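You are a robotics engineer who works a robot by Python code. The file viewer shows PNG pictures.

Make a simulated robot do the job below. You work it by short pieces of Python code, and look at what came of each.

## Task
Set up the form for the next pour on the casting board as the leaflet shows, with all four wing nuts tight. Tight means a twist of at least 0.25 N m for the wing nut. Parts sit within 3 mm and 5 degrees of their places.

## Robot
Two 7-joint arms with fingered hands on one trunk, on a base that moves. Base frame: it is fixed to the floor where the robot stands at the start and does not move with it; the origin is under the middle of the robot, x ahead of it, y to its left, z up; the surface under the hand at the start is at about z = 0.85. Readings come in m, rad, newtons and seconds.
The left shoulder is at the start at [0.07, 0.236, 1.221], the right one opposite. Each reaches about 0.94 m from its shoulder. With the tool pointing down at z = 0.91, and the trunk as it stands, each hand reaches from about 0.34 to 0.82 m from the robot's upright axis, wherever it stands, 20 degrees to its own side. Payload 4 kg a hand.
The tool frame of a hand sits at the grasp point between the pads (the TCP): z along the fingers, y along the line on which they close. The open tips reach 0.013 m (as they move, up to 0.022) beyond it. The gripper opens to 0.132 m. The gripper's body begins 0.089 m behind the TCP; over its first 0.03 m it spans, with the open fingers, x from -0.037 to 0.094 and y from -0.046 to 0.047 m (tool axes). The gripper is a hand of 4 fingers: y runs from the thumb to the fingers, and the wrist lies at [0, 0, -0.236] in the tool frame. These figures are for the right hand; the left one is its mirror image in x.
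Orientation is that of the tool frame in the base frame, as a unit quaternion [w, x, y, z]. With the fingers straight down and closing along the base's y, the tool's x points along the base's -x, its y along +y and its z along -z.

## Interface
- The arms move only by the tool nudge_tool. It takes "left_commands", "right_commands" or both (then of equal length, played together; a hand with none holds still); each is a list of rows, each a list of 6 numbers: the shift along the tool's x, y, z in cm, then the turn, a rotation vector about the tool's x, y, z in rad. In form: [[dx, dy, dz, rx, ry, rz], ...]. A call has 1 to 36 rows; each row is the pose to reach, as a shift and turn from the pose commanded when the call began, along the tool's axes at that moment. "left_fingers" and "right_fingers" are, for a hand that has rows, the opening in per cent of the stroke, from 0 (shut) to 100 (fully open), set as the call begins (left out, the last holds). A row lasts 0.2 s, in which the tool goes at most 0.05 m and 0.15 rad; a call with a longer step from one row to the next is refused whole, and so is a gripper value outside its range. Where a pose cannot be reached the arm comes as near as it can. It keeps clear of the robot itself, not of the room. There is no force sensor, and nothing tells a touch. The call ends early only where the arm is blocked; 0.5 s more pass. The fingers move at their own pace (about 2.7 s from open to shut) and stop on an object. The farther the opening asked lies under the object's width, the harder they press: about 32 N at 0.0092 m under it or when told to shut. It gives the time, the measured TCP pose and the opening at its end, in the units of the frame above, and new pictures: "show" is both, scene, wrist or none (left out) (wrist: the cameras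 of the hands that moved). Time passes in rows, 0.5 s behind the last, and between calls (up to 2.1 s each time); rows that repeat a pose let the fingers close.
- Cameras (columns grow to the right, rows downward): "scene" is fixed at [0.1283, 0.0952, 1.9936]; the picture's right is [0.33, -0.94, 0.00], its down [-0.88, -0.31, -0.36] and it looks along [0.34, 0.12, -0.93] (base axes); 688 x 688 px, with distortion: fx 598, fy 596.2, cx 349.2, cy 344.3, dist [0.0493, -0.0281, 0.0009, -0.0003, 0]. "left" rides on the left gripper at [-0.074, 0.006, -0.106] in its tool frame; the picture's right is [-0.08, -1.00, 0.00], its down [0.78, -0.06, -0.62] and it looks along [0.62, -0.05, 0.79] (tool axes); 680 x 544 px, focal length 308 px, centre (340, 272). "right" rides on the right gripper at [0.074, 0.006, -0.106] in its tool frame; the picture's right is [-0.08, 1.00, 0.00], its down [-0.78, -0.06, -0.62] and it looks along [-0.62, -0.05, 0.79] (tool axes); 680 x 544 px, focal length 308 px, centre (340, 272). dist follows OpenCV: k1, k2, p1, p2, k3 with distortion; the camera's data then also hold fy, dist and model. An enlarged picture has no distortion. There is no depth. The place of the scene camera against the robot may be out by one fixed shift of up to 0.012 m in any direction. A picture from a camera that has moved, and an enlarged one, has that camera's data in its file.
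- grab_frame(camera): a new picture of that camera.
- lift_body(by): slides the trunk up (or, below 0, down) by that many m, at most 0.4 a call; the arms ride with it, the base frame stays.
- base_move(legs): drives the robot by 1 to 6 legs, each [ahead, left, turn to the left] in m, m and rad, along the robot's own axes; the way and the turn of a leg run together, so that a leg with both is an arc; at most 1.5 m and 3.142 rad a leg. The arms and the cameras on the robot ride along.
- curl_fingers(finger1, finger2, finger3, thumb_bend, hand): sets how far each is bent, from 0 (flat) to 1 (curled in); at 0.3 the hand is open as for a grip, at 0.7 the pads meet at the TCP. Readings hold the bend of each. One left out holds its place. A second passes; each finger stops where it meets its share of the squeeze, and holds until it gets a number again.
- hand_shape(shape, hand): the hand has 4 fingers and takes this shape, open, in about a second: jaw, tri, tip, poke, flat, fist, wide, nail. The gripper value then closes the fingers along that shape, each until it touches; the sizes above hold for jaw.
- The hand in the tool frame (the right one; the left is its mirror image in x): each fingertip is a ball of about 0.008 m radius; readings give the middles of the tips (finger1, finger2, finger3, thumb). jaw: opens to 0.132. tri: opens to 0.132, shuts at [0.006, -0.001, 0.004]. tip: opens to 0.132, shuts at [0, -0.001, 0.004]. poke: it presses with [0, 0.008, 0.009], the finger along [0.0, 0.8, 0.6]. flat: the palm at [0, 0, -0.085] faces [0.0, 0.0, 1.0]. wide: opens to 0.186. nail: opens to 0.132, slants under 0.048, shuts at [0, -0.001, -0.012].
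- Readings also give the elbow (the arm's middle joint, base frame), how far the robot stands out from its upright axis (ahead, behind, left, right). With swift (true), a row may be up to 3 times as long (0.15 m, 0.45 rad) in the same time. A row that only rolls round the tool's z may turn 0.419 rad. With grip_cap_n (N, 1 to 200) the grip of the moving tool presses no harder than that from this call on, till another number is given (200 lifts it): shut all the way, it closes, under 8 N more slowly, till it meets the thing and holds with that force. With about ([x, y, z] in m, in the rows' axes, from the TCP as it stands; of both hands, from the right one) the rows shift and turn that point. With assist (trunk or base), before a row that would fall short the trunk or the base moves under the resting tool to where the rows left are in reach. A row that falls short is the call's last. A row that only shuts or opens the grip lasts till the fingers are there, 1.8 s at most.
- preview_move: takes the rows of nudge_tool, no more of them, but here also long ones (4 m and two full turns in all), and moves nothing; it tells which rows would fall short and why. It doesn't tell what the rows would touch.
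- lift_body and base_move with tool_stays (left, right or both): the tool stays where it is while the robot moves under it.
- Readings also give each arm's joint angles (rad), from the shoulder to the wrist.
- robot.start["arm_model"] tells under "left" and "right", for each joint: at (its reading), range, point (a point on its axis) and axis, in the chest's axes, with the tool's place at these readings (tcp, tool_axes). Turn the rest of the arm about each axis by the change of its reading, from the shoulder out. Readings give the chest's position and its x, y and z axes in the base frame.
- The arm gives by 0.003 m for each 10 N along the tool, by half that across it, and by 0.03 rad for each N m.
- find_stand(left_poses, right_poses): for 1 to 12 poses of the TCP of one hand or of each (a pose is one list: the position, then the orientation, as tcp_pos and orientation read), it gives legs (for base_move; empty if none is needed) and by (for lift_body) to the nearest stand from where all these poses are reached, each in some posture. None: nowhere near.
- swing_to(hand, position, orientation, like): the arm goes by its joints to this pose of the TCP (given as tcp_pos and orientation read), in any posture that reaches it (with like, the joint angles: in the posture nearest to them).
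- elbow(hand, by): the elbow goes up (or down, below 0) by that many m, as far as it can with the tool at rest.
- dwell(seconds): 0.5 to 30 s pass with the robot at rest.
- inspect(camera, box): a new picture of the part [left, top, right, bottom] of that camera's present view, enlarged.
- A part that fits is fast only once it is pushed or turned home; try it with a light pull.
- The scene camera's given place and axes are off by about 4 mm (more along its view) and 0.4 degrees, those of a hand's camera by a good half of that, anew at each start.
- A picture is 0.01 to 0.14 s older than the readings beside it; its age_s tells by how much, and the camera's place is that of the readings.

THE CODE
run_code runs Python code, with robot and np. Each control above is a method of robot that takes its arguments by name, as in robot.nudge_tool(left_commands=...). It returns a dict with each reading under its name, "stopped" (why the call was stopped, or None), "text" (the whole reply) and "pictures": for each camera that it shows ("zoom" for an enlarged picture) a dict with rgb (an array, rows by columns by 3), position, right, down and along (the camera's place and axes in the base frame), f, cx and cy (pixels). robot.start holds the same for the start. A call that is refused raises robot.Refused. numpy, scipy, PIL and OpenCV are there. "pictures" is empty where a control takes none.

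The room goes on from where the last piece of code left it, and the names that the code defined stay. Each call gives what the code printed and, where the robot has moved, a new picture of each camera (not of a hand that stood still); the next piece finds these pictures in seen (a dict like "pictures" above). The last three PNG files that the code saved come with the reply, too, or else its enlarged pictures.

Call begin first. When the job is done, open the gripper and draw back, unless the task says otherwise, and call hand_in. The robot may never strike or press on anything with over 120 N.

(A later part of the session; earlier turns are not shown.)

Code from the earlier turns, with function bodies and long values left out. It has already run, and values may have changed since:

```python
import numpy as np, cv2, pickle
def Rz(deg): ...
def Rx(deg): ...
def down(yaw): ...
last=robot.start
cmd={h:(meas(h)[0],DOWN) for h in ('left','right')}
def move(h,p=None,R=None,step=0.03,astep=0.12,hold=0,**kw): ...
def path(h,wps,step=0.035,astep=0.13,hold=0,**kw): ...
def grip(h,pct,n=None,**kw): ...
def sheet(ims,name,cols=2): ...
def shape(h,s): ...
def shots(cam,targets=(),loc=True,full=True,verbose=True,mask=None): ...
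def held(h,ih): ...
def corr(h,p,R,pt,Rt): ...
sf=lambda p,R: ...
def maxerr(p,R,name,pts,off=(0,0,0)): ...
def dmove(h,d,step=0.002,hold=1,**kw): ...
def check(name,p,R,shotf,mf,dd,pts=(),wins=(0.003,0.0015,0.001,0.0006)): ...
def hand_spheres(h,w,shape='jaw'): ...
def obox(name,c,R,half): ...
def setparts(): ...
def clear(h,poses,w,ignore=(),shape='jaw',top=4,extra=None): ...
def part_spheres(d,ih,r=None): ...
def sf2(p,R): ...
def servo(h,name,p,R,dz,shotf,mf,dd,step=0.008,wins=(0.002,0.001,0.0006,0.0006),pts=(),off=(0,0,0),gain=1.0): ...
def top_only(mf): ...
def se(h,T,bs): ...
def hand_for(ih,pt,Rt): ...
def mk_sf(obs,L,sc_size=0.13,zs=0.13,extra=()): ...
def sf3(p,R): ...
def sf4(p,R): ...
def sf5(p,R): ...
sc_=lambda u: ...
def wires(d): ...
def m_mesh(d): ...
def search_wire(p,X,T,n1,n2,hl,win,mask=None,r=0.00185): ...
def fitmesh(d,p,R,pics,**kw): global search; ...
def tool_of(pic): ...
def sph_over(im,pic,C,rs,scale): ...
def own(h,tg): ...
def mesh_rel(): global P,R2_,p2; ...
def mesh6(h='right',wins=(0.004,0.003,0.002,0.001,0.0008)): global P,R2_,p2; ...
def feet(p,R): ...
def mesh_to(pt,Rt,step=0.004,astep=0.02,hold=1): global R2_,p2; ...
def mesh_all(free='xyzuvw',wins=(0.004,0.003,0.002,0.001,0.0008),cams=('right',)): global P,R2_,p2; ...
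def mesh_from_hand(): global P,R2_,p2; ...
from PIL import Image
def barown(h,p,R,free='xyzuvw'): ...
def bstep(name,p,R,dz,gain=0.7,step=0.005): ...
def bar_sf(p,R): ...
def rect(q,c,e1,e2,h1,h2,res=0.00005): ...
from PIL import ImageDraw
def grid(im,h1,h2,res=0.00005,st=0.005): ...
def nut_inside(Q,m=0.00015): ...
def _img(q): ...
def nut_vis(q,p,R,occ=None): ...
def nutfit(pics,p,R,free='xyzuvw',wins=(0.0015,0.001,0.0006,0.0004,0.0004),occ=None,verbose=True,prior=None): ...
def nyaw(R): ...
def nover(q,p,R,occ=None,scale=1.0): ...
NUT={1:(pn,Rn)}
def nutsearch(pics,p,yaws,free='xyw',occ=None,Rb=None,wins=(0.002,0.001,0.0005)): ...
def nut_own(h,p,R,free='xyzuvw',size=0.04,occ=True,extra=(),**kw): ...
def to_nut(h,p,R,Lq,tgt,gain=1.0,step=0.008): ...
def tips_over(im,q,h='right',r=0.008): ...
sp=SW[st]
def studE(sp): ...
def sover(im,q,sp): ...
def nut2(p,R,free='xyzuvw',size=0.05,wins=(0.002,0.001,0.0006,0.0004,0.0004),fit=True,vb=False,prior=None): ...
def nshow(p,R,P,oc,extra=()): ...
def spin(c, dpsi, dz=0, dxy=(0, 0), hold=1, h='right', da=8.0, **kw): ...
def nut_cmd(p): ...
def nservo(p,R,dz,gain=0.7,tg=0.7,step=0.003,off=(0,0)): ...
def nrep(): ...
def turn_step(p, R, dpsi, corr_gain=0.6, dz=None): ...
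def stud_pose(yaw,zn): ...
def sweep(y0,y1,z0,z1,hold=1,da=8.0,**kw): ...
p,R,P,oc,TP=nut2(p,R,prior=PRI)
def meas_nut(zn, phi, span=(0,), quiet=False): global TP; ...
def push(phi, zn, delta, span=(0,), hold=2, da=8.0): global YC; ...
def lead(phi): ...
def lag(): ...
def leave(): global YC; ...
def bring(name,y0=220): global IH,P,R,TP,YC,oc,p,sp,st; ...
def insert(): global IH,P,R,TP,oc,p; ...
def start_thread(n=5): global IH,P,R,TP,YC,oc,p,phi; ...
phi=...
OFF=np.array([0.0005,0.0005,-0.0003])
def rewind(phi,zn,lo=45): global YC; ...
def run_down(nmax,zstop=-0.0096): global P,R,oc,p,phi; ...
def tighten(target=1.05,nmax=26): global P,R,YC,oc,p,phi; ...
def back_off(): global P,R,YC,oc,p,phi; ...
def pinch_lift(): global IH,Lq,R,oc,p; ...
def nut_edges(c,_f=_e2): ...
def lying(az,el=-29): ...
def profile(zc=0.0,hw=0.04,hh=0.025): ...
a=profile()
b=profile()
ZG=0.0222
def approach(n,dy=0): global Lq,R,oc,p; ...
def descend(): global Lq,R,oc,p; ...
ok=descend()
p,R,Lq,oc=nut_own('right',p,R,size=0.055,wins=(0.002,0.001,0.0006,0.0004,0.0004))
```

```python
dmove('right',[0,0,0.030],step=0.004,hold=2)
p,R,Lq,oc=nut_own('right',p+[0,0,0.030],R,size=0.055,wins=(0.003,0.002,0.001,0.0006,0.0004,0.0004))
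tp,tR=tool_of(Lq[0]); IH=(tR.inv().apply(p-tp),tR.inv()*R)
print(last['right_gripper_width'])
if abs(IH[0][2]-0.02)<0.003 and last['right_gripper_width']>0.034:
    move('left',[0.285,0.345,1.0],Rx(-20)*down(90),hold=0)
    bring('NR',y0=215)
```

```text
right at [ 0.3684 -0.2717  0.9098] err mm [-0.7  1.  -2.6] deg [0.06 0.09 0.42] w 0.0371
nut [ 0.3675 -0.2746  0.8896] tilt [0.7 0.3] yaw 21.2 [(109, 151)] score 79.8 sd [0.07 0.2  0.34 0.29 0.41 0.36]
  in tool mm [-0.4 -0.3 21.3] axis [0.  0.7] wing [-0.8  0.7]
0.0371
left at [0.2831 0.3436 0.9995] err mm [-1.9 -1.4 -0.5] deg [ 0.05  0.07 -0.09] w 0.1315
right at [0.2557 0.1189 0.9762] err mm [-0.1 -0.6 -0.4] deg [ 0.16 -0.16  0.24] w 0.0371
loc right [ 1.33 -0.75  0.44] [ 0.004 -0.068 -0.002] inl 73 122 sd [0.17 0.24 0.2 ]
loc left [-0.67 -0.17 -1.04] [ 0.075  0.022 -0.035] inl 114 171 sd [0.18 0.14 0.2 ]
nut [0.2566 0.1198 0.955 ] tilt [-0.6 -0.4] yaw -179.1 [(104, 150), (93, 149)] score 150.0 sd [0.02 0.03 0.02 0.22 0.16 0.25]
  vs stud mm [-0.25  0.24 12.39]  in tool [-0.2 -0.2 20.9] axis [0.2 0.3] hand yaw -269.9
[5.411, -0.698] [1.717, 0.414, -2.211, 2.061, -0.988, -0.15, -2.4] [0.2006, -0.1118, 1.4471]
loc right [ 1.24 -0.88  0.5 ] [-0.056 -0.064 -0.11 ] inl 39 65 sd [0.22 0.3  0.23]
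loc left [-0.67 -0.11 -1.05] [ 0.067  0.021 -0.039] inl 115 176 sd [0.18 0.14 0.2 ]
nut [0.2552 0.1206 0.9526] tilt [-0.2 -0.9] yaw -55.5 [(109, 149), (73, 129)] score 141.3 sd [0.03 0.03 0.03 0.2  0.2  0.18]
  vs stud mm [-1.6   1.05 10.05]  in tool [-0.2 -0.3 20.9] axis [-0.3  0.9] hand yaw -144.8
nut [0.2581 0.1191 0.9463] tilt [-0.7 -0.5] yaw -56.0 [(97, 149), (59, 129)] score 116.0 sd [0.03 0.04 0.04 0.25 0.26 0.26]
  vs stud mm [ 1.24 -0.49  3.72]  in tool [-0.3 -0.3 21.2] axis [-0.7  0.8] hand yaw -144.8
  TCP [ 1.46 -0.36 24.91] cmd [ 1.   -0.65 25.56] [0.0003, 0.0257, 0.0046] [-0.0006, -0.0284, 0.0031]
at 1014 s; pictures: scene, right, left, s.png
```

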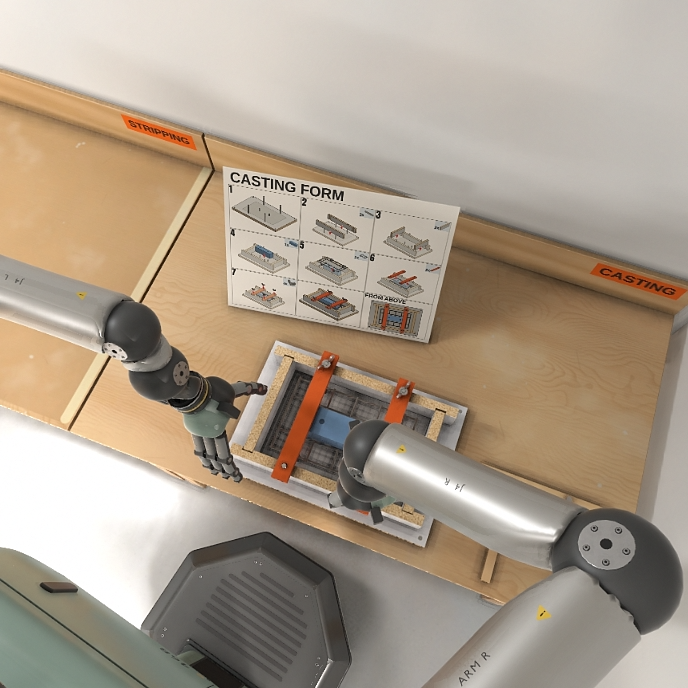

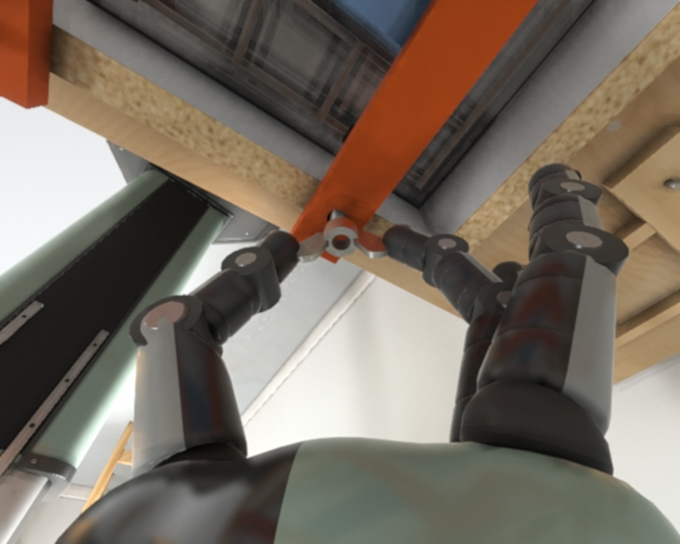

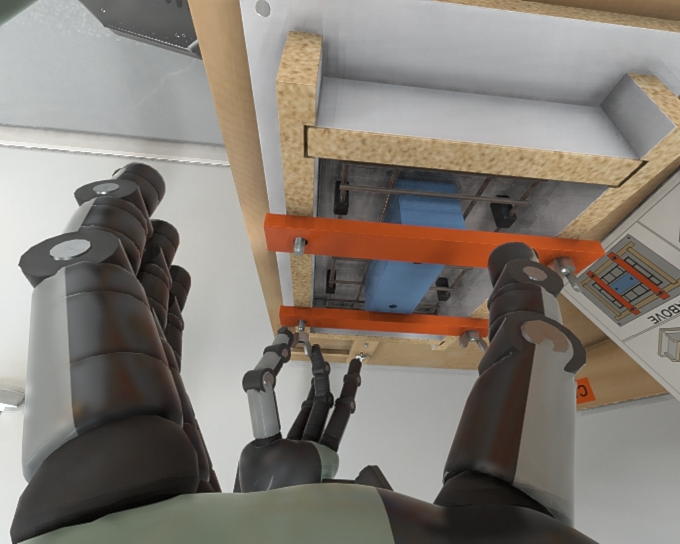

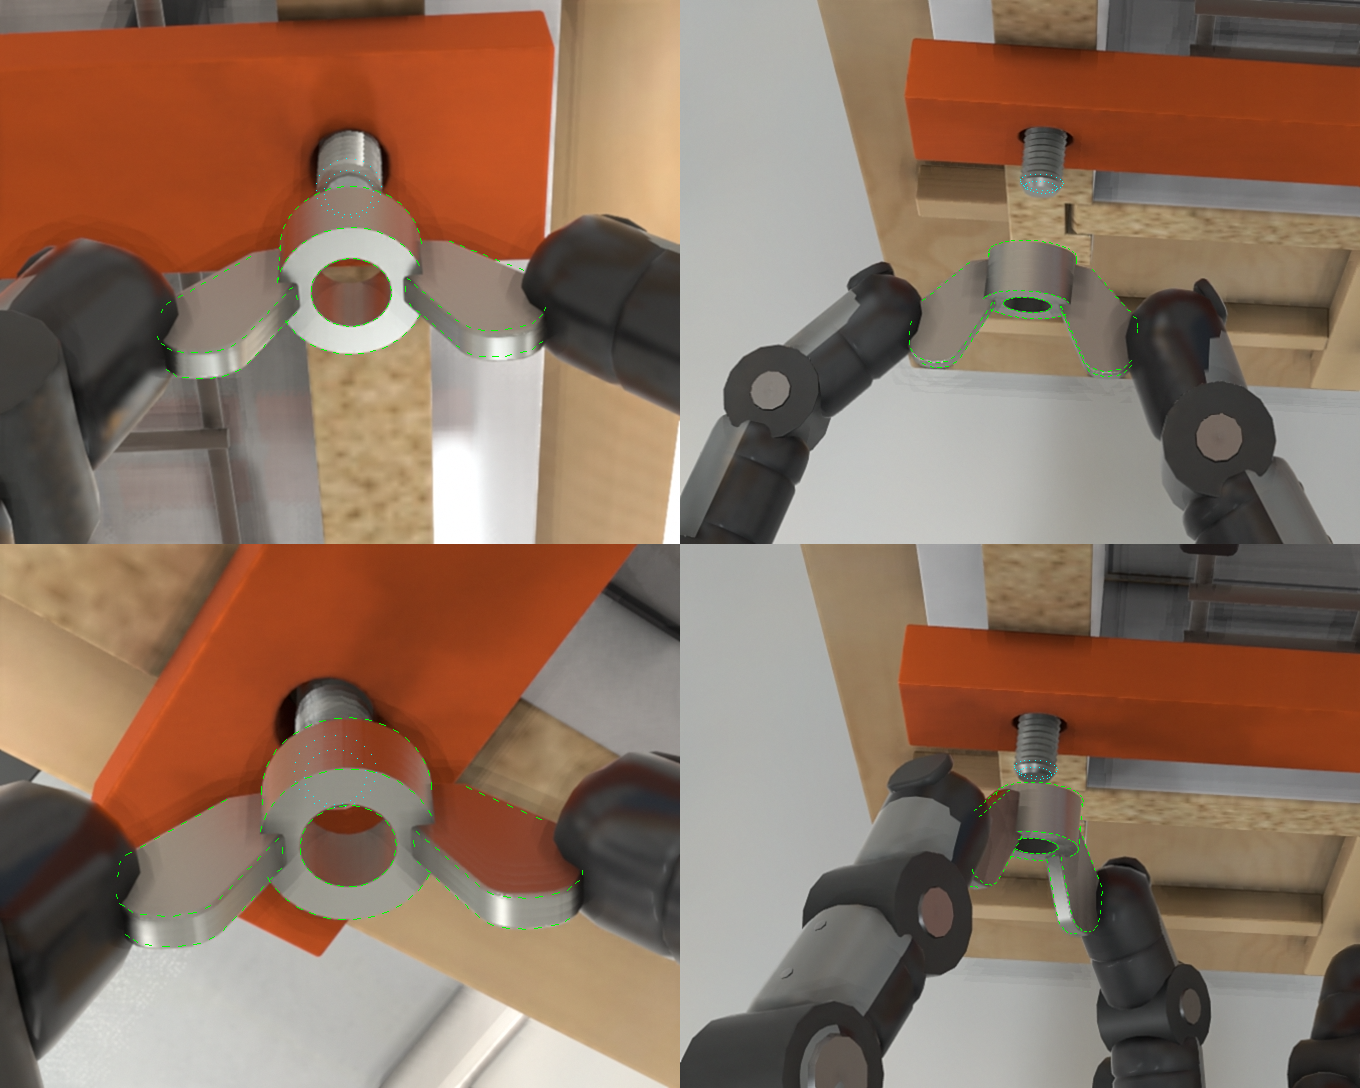

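```python
IH=(TP[1].inv().apply(p-TP[0]),TP[1].inv()*R)
spin(nut_cmd(p),-110,dz=0.002,dxy=(-0.001,0.0005)); R=Rz(-110)*R; YC=105
p,R,P,oc,TP=nut2(sp+[0,0,0.0057],R,wins=(0.003,0.002,0.001,0.0006,0.0004),vb=True)
def insert():
    global p,R,P,oc,TP,IH
    for k in range(5):
        p,R=nservo(p,R,0.0022,0.55,0.4,step=0.002)
        p,R,P,oc,TP=nut2(p,R)
        if np.hypot(*(p-sp)[:2])<0.0006: break
    else:
        print('not centred'); return False
    for k in range(9):
        z0=(p-sp)[2]; dz=max(z0-0.0014,-0.0062)
        p,R=nservo(p,R,dz,0.35,0.0,step=0.001)
        p,R,P,oc,TP=nut2(p+[0,0,0.0003],R)
        z1=(p-sp)[2]; tilt=np.degrees(np.hypot(*R.apply([0,0,1])[:2]))
        if tilt>4 or np.hypot(*(p-sp)[:2])>0.0013: print('check'); nrep(); return False
        if z1<-0.0047 and z0-z1<0.0005: nrep(); return True
        if z1>-0.0047 and z0-z1<0.0002: print('stalled early'); nrep(); return False
    nrep(); return False
ok=insert(); print(ok)
nshow(p,R,P,oc)
```

```text
loc right [-0.69 -1.49  0.82] [ 0.003 -0.023  0.03 ] inl 87 121 sd [0.18 0.21 0.19]
loc left [-0.69 -0.15 -1.09] [ 0.064  0.017 -0.052] inl 114 172 sd [0.18 0.14 0.2 ]
nut [0.2564 0.1196 0.9488] tilt [-0.4  0.4] yaw -166.1 [(109, 150), (82, 143)] score 144.5 sd [0.03 0.03 0.02 0.22 0.21 0.21]
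  vs stud mm [-0.44  0.01  6.15]  in tool [-0.1 -0.3 20.8] axis [-0.7  1.3] hand yaw -254.8
nut [0.2569 0.1204 0.9447] tilt [ 0.2 -0.7] yaw -166.3 [(102, 149), (88, 144)] score 144.1 sd [0.02 0.03 0.02 0.21 0.19 0.22]
  vs stud mm [0.04 0.88 2.06]  in tool [-0.3 -0.3 21. ] axis [0.1 0.7] hand yaw -254.8
nut [0.2566 0.1188 0.9452] tilt [-0.4 -0. ] yaw -166.4 [(106, 150), (84, 143)] score 142.7 sd [0.02 0.03 0.02 0.22 0.2  0.22]
  vs stud mm [-0.2  -0.78  2.65]  in tool [-0.2 -0.3 21. ] axis [-0.3  1. ] hand yaw -254.9
nut [0.257  0.1189 0.9446] tilt [-0.4 -0. ] yaw -165.3 [(108, 150), (76, 144)] score 137.8 sd [0.02 0.03 0.02 0.24 0.18 0.2 ]
  vs stud mm [ 0.19 -0.66  2.03]  in tool [-0.2 -0.3 21. ] axis [-0.3  1.2] hand yaw -254.8
nut [0.2569 0.1194 0.9441] tilt [0.1 0.1] yaw -166.6 [(105, 150), (83, 144)] score 143.2 sd [0.02 0.03 0.02 0.22 0.19 0.2 ]
  vs stud mm [ 0.09 -0.18  1.53]  in tool [-0.3 -0.3 21. ] axis [-0.2  1.2] hand yaw -254.8
nut [0.2571 0.1193 0.9433] tilt [0.4 0.1] yaw -166.5 [(101, 150), (78, 144)] score 137.3 sd [0.02 0.03 0.03 0.22 0.19 0.22]
  vs stud mm [ 0.29 -0.27  0.66]  in tool [-0.3 -0.3 21.1] axis [-0.2  1. ] hand yaw -254.9
nut [0.2562 0.1196 0.9418] tilt [0.3 0. ] yaw -166.4 [(105, 150), (71, 143)] score 134.0 sd [0.03 0.03 0.03 0.22 0.2  0.22]
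  vs stud mm [-0.62  0.09 -0.77]  in tool [-0.3 -0.3 21.1] axis [-0.1  1. ] hand yaw -254.8
nut [0.2567 0.1195 0.9403] tilt [ 0.4 -0. ] yaw -166.5 [(106, 150), (83, 145)] score 144.5 sd [0.02 0.03 0.02 0.21 0.18 0.2 ]
  vs stud mm [-0.16 -0.09 -2.26]  in tool [-0.3 -0.3 21. ] axis [0.  0.9] hand yaw -254.8
nut [0.2569 0.1192 0.9392] tilt [0.6 0.1] yaw -166.3 [(110, 149), (89, 144)] score 154.8 sd [0.02 0.03 0.02 0.2  0.17 0.2 ]
  vs stud mm [ 0.1  -0.36 -3.38]  in tool [-0.3 -0.3 21. ] axis [-0.   0.6] hand yaw -254.8
nut [0.2567 0.1197 0.9371] tilt [ 0.3 -0. ] yaw -166.2 [(101, 144), (85, 144)] score 149.2 sd [0.02 0.03 0.02 0.2  0.17 0.21]
  vs stud mm [-0.15  0.12 -5.46]  in tool [-0.3 -0.2 21.4] axis [-0.  1.] hand yaw -254.8
nut [0.2567 0.1197 0.9372] tilt [ 0.  -0.2] yaw -166.4 [(101, 147), (78, 144)] score 140.0 sd [0.02 0.03 0.02 0.21 0.19 0.22]
  vs stud mm [-0.09  0.18 -5.43]  in tool [-0.4 -0.2 20.9] axis [0.  1.3] hand yaw -254.8
  TCP [ 0.26 -0.16 15.48] cmd [ 0.36 -0.12 15.73] [0.0003, 0.0257, 0.0046] [0.0, -0.0273, 0.0029]
True
at 1026 s; pictures: scene, right, s.png
```

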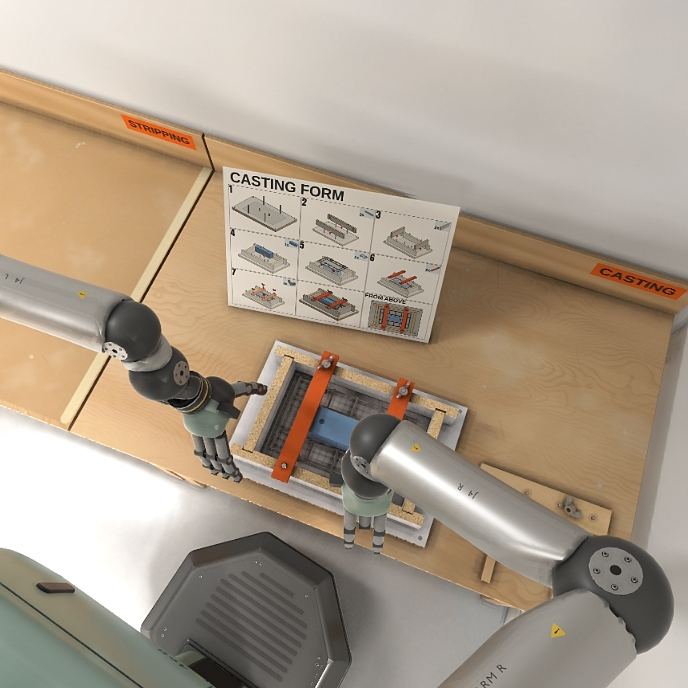

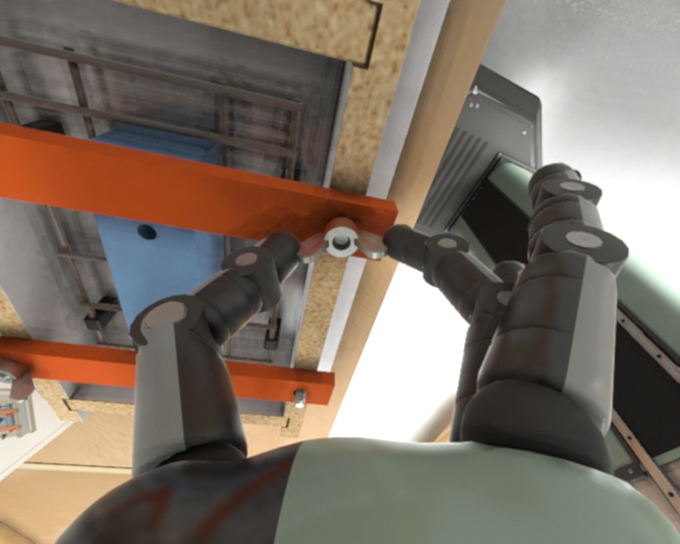

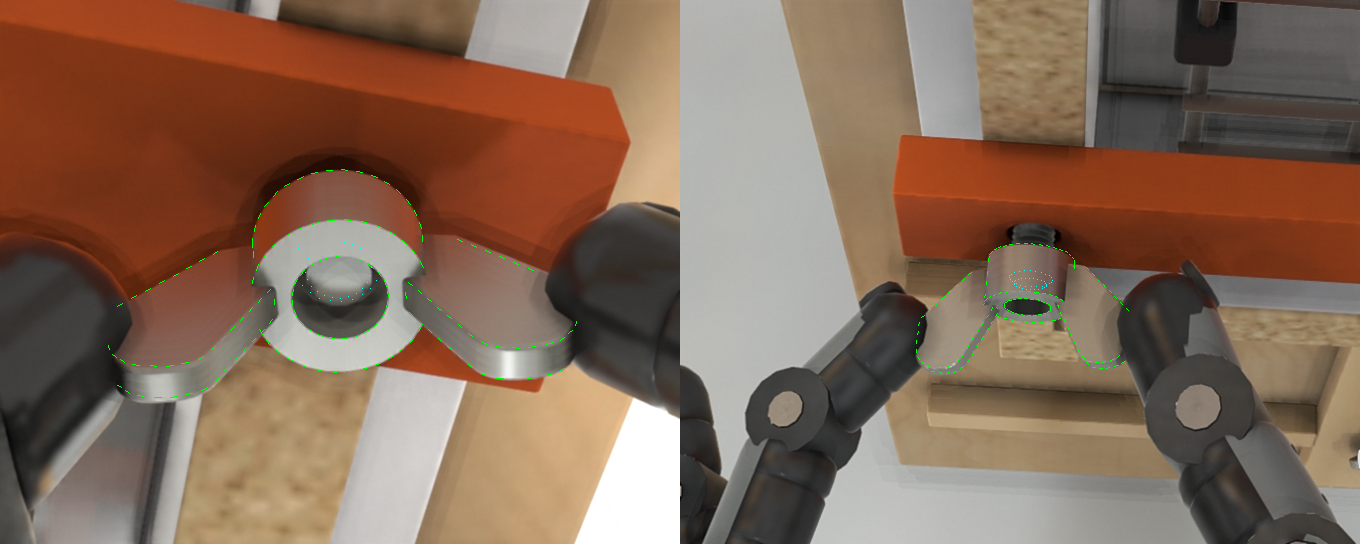

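```python
PH0={'NR':nyaw(R)}
IH=(np.array([-0.0003,-0.0002,0.0209]),IH[1])
start_thread(3)
def stud_pose(yaw,zn):
    Rr=down(yaw); return np.array([sp[0],sp[1],zn+0.0208])+Rr.apply([0,0.0005,0])-OFF,Rr
OFF=TP[0]-cmd['right'][0]; print('OFF',OFF); OFF=0.5*OFF
grip('right',41,5,grip_cap_n=40)
zn=p[2]
move('right',*stud_pose(YC,zn),step=0.002,hold=2,verbose=False)
p,R,phi,P,oc=meas_nut(zn,phi,(0,10,20,30))
nshow(p,R,P,oc)
```

```text
nut z -5.72 phi -209.4 score 137 xy [ 0.1 -0.3] | hand yaw cmd 60.0 lag cam -0.08 read -0.10 | lead 179.3 | TCP [ 0.3 -0.7 14.8] | tips [ 0.3 25.7  4.6] [  0.  -27.3   2.9] w 37.2
nut z -6.15 phi -253.5 score 91 xy [ 0.3 -0.3] | hand yaw cmd 15.0 lag cam 0.05 read -0.05 | lead 178.5 | TCP [ 0.3 -0.6 14.4] | tips [ 0.3 25.7  4.6] [  0.  -27.3   2.9] w 37.2
nut z -5.72 phi -297.6 score 133 xy [-0.2  0.2] | hand yaw cmd -30.0 lag cam -0.05 read -0.16 | lead 177.6 | TCP [-0.4 -0.3 15.1] | tips [ 0.3 25.7  4.6] [  0.  -27.3   2.9] w 37.2
OFF [-0.0004 -0.0005 -0.0001]
right at [0.2562 0.1183 0.9568] err mm [-0.6 -1.5 -1.1] deg [ 0.05  0.08 -0.02] w 0.0536
nut z -6.15 phi -299.4 score 150 xy [-0.1 -0.4] | hand yaw cmd -30.0 lag cam -0.06 read -0.02 | lead 179.4 | TCP [ 1.1 -0.9 14.2] | tips [ 0.2 33.5  5.1] [  0.3 -35.9   3.6] w 53.6
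at 1033 s; pictures: scene, right, s.png
```

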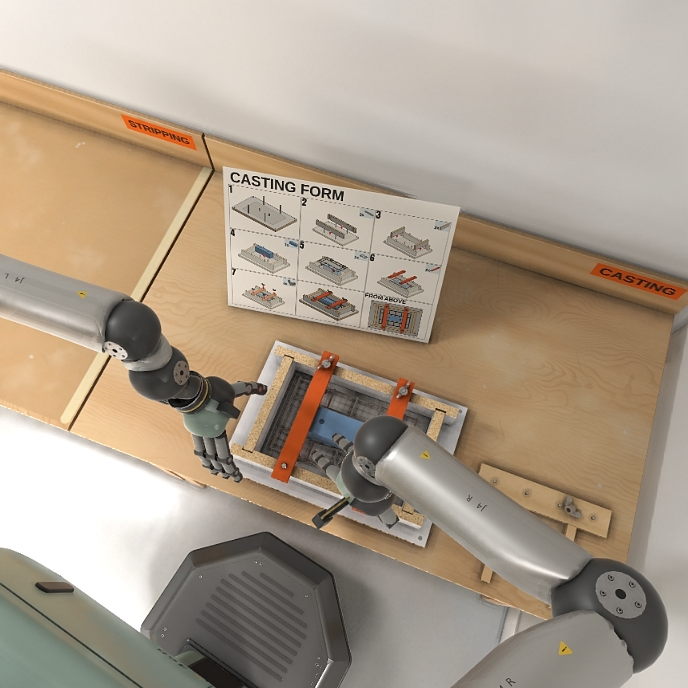

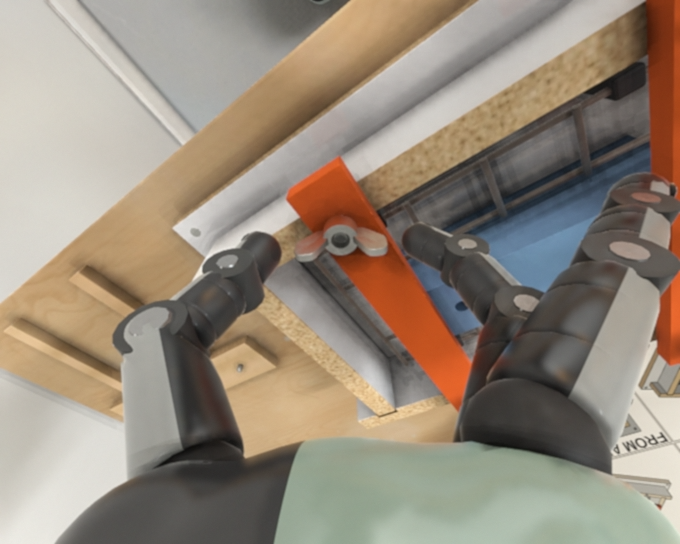

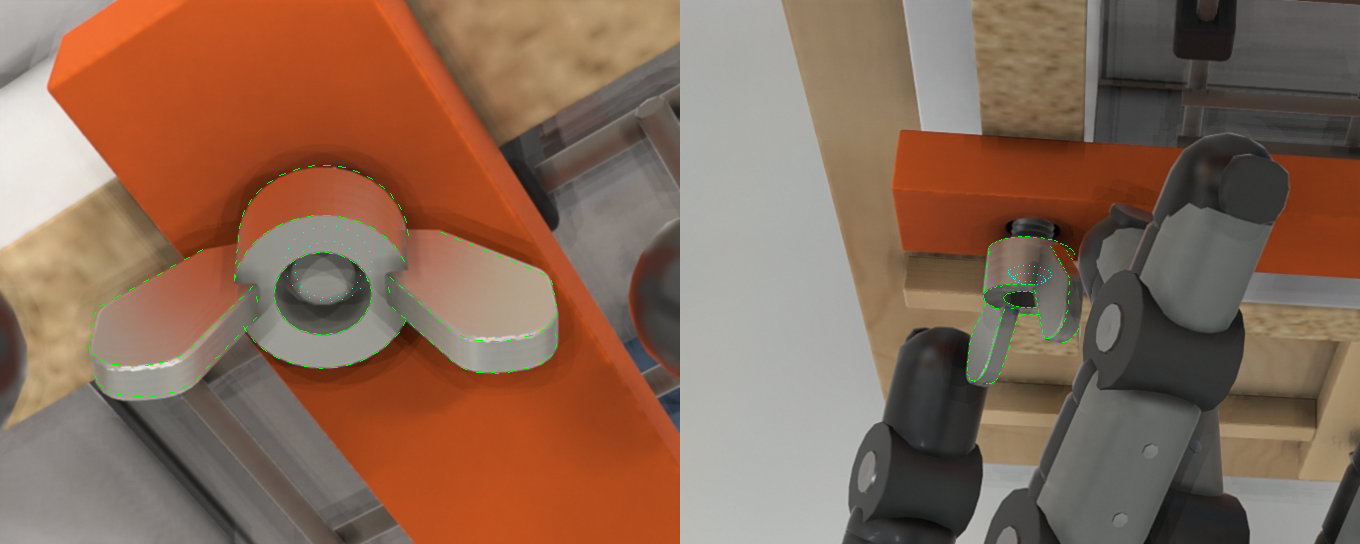

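```python
OFF=np.array([0.0004,-0.0003,-0.0004])
zn=p[2]; rewind(phi,zn)
p,R,phi,P,oc=push(phi,zn,220,(0,10))
if 27<lead(phi)<42: run_down(6,zstop=-0.0093)
print('turned',PH0['NR']-phi)
nshow(p,R,P,oc)
```

```text
nut z -6.89 phi -522.0 score 124 xy [-0.2 -0.3] | hand yaw cmd -37.4 lag cam -0.29 read -0.37 | lead 34.3 | TCP [-0.2 -0.2 12.9] | tips [-0.1 18.3  5.5] [ -0.3 -19.    4.3] w 19.4
nut z -7.43 phi -700.7 score 136 xy [-0.2  0. ] | hand yaw cmd -40.0 lag cam -0.04 read 0.05 | lead 30.6 | TCP [ 0.2 -0.3 12.5] | tips [-0.3 17.8  4.8] [ -0.6 -19.6   2.5] w 21.8
nut z -8.12 phi -882.0 score 119 xy [-0.  -0.4] | hand yaw cmd -38.7 lag cam 0.01 read -0.13 | lead 33.4 | TCP [ 0.  -0.2 11.7] | tips [-0.1 16.2  5. ] [ -0.5 -19.2   3.1] w 18.4
nut z -8.57 phi -1068.3 score 117 xy [-0.2 -0.2] | hand yaw cmd -40.0 lag cam 0.37 read 0.40 | lead 38.7 | TCP [-0.5  0.4 12.3] | tips [-0.3 13.1  3.8] [  0.4 -17.4   3.6] w 16.8
nut z -9.21 phi -1248.1 score 135 xy [-0.1  0.2] | hand yaw cmd -46.3 lag cam -0.02 read -0.01 | lead 31.8 | TCP [-0.2 -0.3 11.1] | tips [ 0.5 17.7  5.3] [ -0.5 -19.3   3.2] w 19.6
nut z -10.01 phi -1428.2 score 129 xy [-0.1 -0.2] | hand yaw cmd -46.1 lag cam 0.14 read 0.24 | lead 32.2 | TCP [ 0.1 -0.4 10.7] | tips [-0.7 18.4  4.8] [  0.1 -19.7   3.6] w 18.9
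turned 1261.8420628246417
at 1135 s; pictures: scene, right, s.png
```

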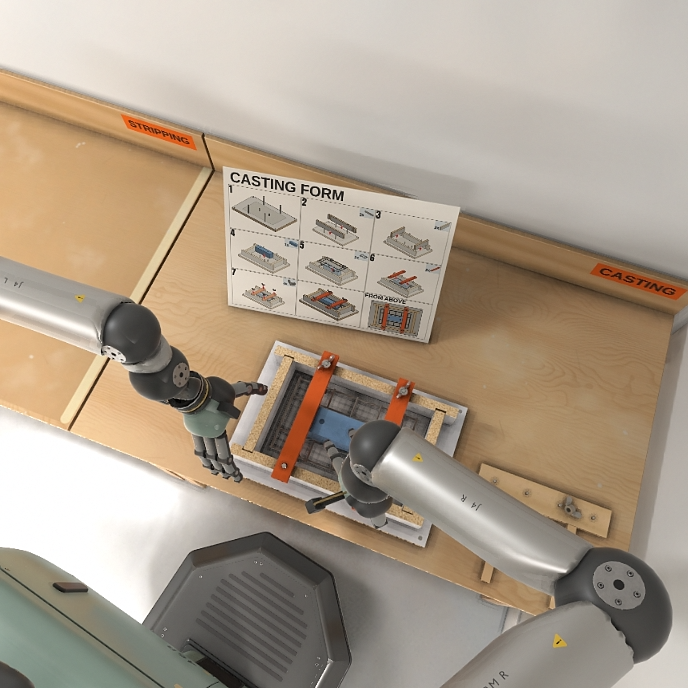

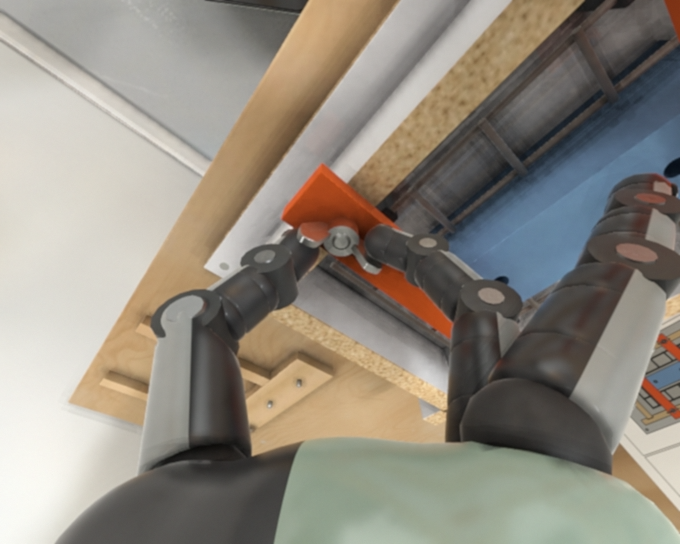

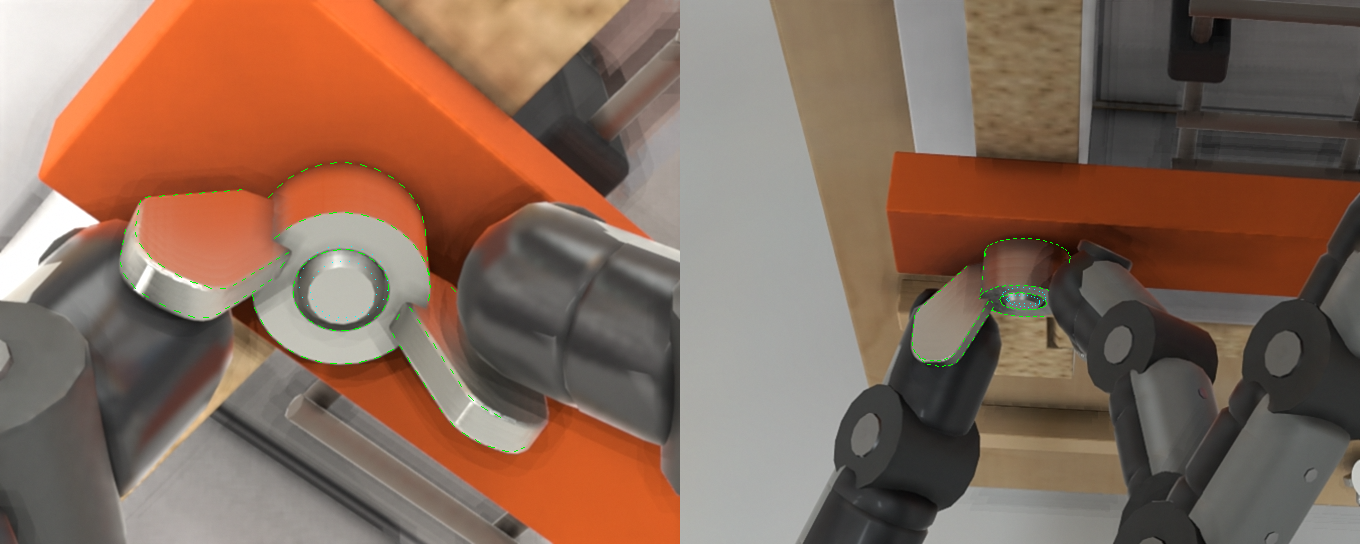

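```python
ok=tighten(1.05,32); print(ok,'turned',PH0['NR']-phi)
ims=[sover(nover(q,p,R,oc),q,sp) for q in P]
if ok: back_off()
sheet(ims+[sover(nover(q,p,R,oc),q,sp) for q in P],'s.png')
```

```text
nut z -9.97 phi -1437.7 score 131 xy [-0.1  0.2] | hand yaw cmd 123.8 lag cam 0.00 read 0.04 | lead 31.4 | TCP [-0.5  0.6 10.9] | tips [ 0.3 18.   4.8] [  0.4 -19.5   3.7] w 20.0
nut z -9.94 phi -1455.4 score 123 xy [0.1 0.1] | hand yaw cmd 103.8 lag cam 0.03 read 0.05 | lead 29.1 | TCP [-0.7  0.5 11.3] | tips [-0.3 17.6  6. ] [  0.4 -19.5   3.7] w 18.6
nut z -9.90 phi -1475.6 score 146 xy [0.1 0.4] | hand yaw cmd 83.8 lag cam -0.09 read -0.08 | lead 29.3 | TCP [-0.   1.2 11.1] | tips [-0.7 19.3  4.8] [ -0.6 -19.4   3.1] w 20.2
nut z -10.12 phi -1497.1 score 144 xy [-0.  -0.1] | hand yaw cmd 63.8 lag cam 0.04 read -0.00 | lead 30.9 | TCP [-0.   0.8 10.8] | tips [ 0.2 17.5  4.9] [ -0.4 -19.4   2.1] w 20.2
nut z -9.99 phi -1516.6 score 135 xy [-0.1  0.3] | hand yaw cmd 43.8 lag cam -0.08 read 0.04 | lead 30.3 | TCP [ 0.3  0.8 11.1] | tips [ 0.2 17.5  4.9] [ -0.4 -19.4   3.6] w 19.4
nut z -10.01 phi -1537.9 score 116 xy [-0.3 -0.2] | hand yaw cmd 23.8 lag cam 0.08 read 0.14 | lead 31.7 | TCP [0.1 0.6 9.9] | tips [ 0.2 17.5  4.9] [  0.  -19.7   4.2] w 21.0
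nut z -10.18 phi -1558.3 score 79 xy [-0.  -0.2] | hand yaw cmd 3.8 lag cam 0.25 read 0.37 | lead 32.3 | TCP [ 0.6  0.7 10. ] | tips [ 0.2 17.5  4.9] [  0.9 -18.8   4.1] w 20.0
nut z -10.34 phi -1577.1 score 79 xy [-0.2 -0.2] | hand yaw cmd -16.2 lag cam 0.34 read 0.26 | lead 31.2 | TCP [ 0.6 -0.2  9.7] | tips [ 0.2 17.5  4.9] [  0.5 -18.9   2.7] w 21.2
nut z -10.37 phi -1597.3 score 98 xy [-0.  -0.3] | hand yaw cmd -36.2 lag cam 0.27 read 0.24 | lead 31.3 | TCP [ 0.3 -0.1 10.8] | tips [ 0.2 17.5  4.9] [  0.1 -18.7   4.1] w 19.7
nut z -10.60 phi -1616.3 score 122 xy [-0.1 -0.1] | hand yaw cmd -56.2 lag cam 0.05 read 0.04 | lead 30.1 | TCP [ 0.3 -0.4 10. ] | tips [ 0.2 17.5  4.9] [ -0.1 -20.    2.9] w 20.8
nut z -10.48 phi -1635.0 score 115 xy [-0.2 -0.1] | hand yaw cmd -76.2 lag cam 0.17 read 0.05 | lead 28.9 | TCP [ 0.2 -0.7 10.8] | tips [ 0.2 17.5  4.9] [  0.5 -20.    3.2] w 19.2
nut z -10.42 phi -1634.9 score 129 xy [ 0. -0.] | hand yaw cmd 103.0 lag cam 0.19 read 0.21 | lead 28.1 | TCP [-0.9  1.  10.8] | tips [-0.4 19.8  5.5] [ -0.2 -19.8   2.9] w 20.6
nut z -10.50 phi -1653.9 score 137 xy [-0.  0.] | hand yaw cmd 83.0 lag cam 0.36 read 0.33 | lead 27.3 | TCP [-0.6  0.7 11. ] | tips [ 0.  18.5  5. ] [  0.1 -19.4   4.8] w 20.5
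nut z -10.57 phi -1672.8 score 127 xy [-0.1 -0.3] | hand yaw cmd 63.0 lag cam 0.26 read 0.32 | lead 26.1 | TCP [-0.4  1.3 10.2] | tips [-0.2 18.   4.8] [  0.1 -19.4   4.8] w 19.7
nut z -10.06 phi -1692.1 score 99 xy [-0.1 -0.3] | hand yaw cmd 43.0 lag cam 0.29 read 0.30 | lead 25.4 | TCP [ 0.3  1.2 10.7] | tips [-0.2 18.   4.8] [  0.1 -19.4   4.8] w 19.2
nut z -10.22 phi -1710.8 score 96 xy [-0.3 -0.4] | hand yaw cmd 23.0 lag cam 0.47 read 0.40 | lead 24.3 | TCP [ 0.7  0.8 10.6] | tips [-0.2 18.   4.8] [  0.1 -19.4   4.8] w 20.3
nut z -10.62 phi -1721.0 score 75 xy [-0.1 -0.5] | hand yaw cmd 13.0 lag cam 0.61 read 0.64 | lead 24.7 | TCP [ 0.9  0.4 10.4] | tips [-0.2 18.   4.8] [  0.1 -19.4   4.8] w 20.5
nut z -10.78 phi -1730.7 score 78 xy [ 0.  -0.3] | hand yaw cmd 3.0 lag cam 0.65 read 0.76 | lead 24.3 | TCP [ 1.   0.2 10.4] | tips [-0.2 18.4  4.8] [  0.1 -19.4   4.8] w 20.6
nut z -10.52 phi -1740.2 score 86 xy [-0.2 -0.1] | hand yaw cmd -7.0 lag cam 0.99 read 1.01 | lead 24.2 | TCP [ 1.2  0.2 10.3] | tips [-0.2 18.4  4.8] [  0.1 -19.4   4.8] w 20.7
nut z -10.77 phi -1749.9 score 71 xy [ 0.  -0.2] | hand yaw cmd -17.0 lag cam 0.77 read 0.88 | lead 23.7 | TCP [ 1.2 -0.2 10.4] | tips [-0.2 18.4  4.8] [  0.1 -19.4   4.8] w 20.4
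nut z -10.71 phi -1759.5 score 104 xy [-0.2 -0.2] | hand yaw cmd -27.0 lag cam 1.07 read 1.21 | lead 23.6 | TCP [ 1.3 -0.5 10.2] | tips [-0.5 19.7  6.2] [  0.1 -19.4   4.8] w 19.4
nut z -10.71 phi -1769.2 score 111 xy [-0.2 -0.2] | hand yaw cmd -37.0 lag cam 1.19 read 1.23 | lead 23.4 | TCP [ 1.2 -0.7 10. ] | tips [-0.5 19.7  6.2] [  0.1 -19.4   4.8] w 19.4
True turned 1602.7520095141108
nut z -10.42 phi -1767.8 score 101 xy [-0.2 -0. ] | hand yaw cmd -10.0 lag cam -0.05 read -0.12 | lead 47.8 | TCP [-0.3  0.8  9.4] | tips [ 0.1 18.4  5.2] [  0.6 -18.7   3.6] w 20.1
nut moved by 1.3
at 1186 s; pictures: scene, right, s.png
```

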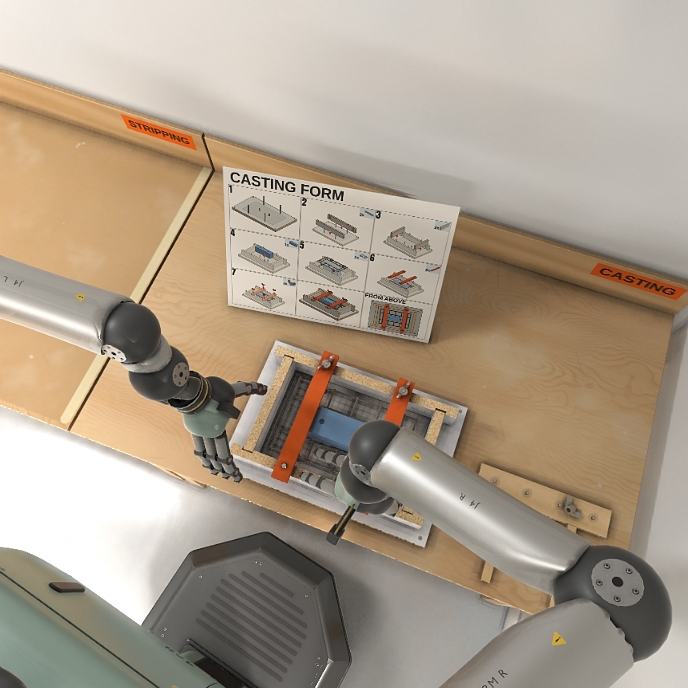

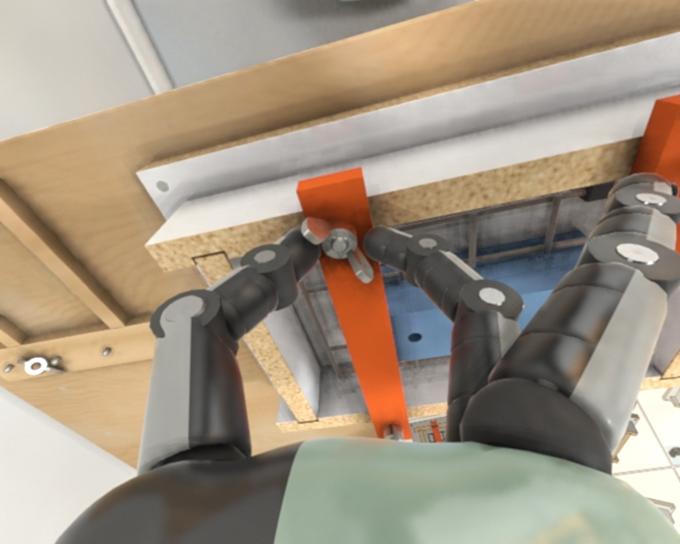

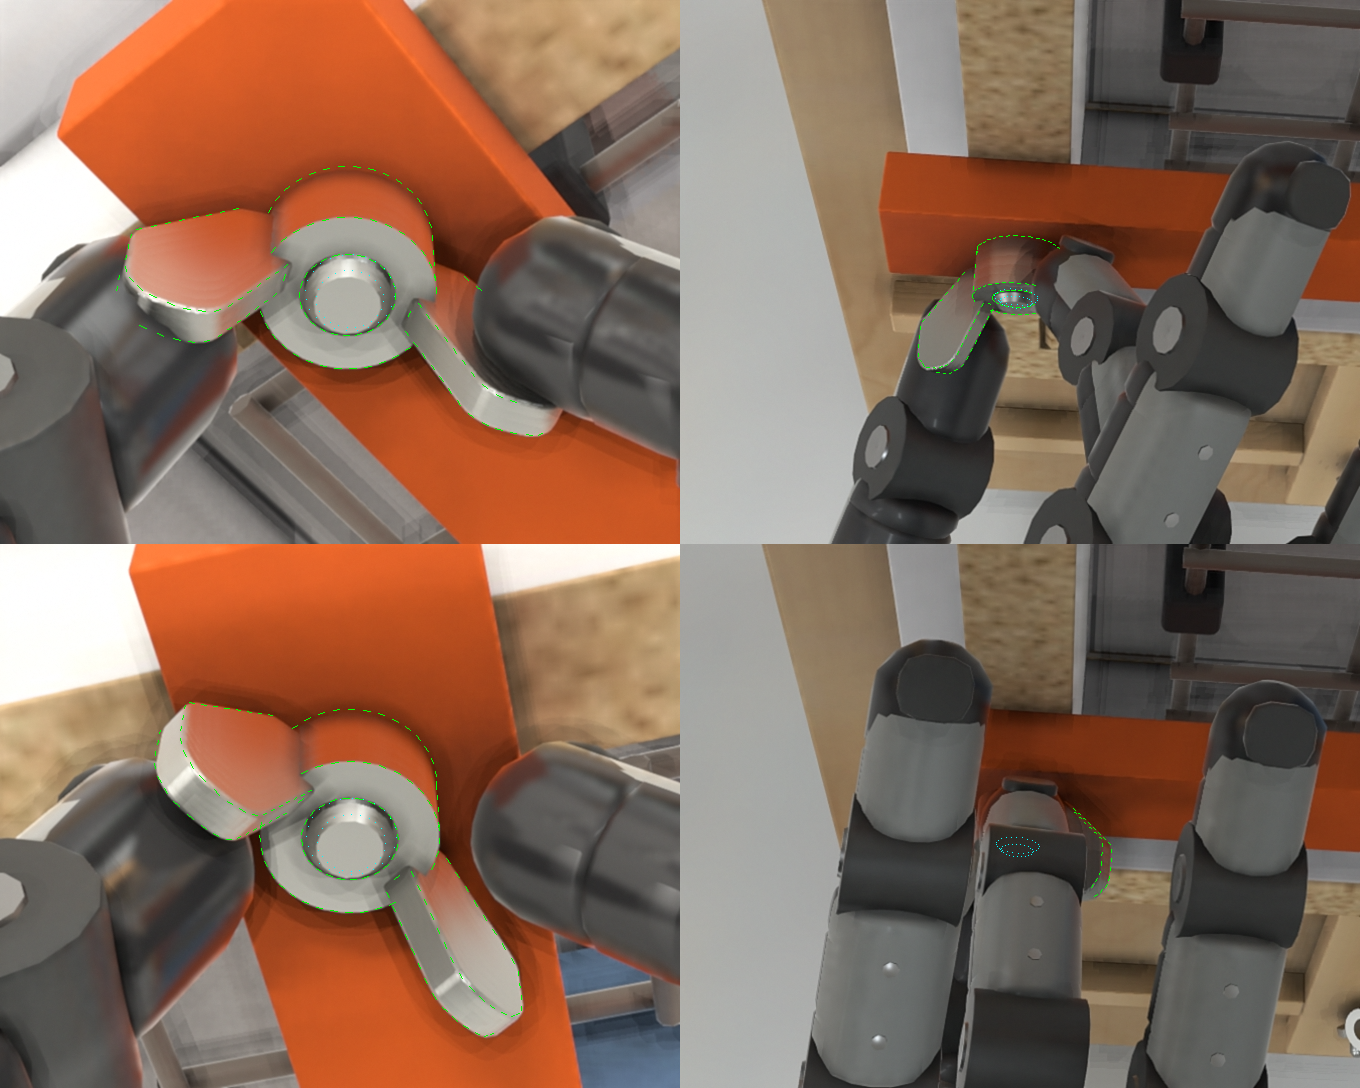

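```python
leave()
move('left',[0.37,0.33,1.03],down(90),hold=0)
shape('left','tip'); grip('left',30,8,grip_cap_n=20)
move('right',[0.37,0.165,1.005],Rx(45)*down(90),hold=1)
def profile(h,zc=0.0,hw=0.04,hh=0.025):
    o='left' if h=='right' else 'right'
    Rr=shots(h,[]); tp,tR=tool_of(Rr[0])
    Ll=shots(o,[(tp+tR.apply([0,0,zc]),0.05)])
    im=rect(Ll[1],tp+tR.apply([0,0,zc]),tR.apply([0,1,0]),tR.apply([0,0,-1]),hw,hh,0.00006); grid(im,hw,hh,0.00006)
    d=ImageDraw.Draw(im)
    for f in (last[h+'_fingertips'][1],last[h+'_fingertips'][3]):
        u=(f[1]+hw)/0.00006; v=(f[2]-zc+hh)/0.00006; r_=0.008/0.00006
        d.ellipse([u-r_,v-r_,u+r_,v+r_],outline=(255,0,255))
    print(last[h+'_fingertips'],last[h+'_gripper_width'],'cam in tool',tR.inv().apply(np.array(Ll[1]['position'])-tp).round(3))
    return im,tp,tR
a,tp,tR=profile('left'); a.save('g1.png')
Lq=shots('left',[(tp+tR.apply([0,0,0.006]),0.07)],loc=False)
tips_over(Image.fromarray(Lq[1]['rgb']),Lq[1],'left').resize((1360,1088)).save('g2.png'); QL=Lq[1]
```

```text
right at [0.2559 0.1204 0.951 ] err mm [-0.6  0.1 -2.1] deg [ 0.35  0.08 -0.12] w 0.0499
left at [0.3707 0.3296 1.0299] err mm [ 0.7 -0.4 -0.1] deg [ 0.16  0.   -0.24] w 0.1315
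left at [0.3707 0.3298 1.0297] err mm [ 0.7 -0.2 -0.3] deg [ 0.16  0.   -0.24] w 0.0403
right at [0.369  0.1647 1.0031] err mm [-1.  -0.3 -1.9] deg [-0.03  0.17 -0.19] w 0.0502
loc left [-0.57 -0.64 -0.64] [ 0.     0.021 -0.054] inl 114 207 sd [0.26 0.22 0.17]
loc right [ 1.36 -2.05 -0.77] [-0.015 -0.006  0.001] inl 51 93 sd [0.18 0.24 0.19]
[[-0.0226, 0.1017, -0.0122], [0.0, 0.0276, 0.0053], [0.0234, 0.0995, -0.0101], [-0.0003, -0.0295, 0.003]] 0.0403 cam in tool [0.294 0.006 0.001]
at 1201 s; pictures: scene, right, left, g1.png, g2.png
```

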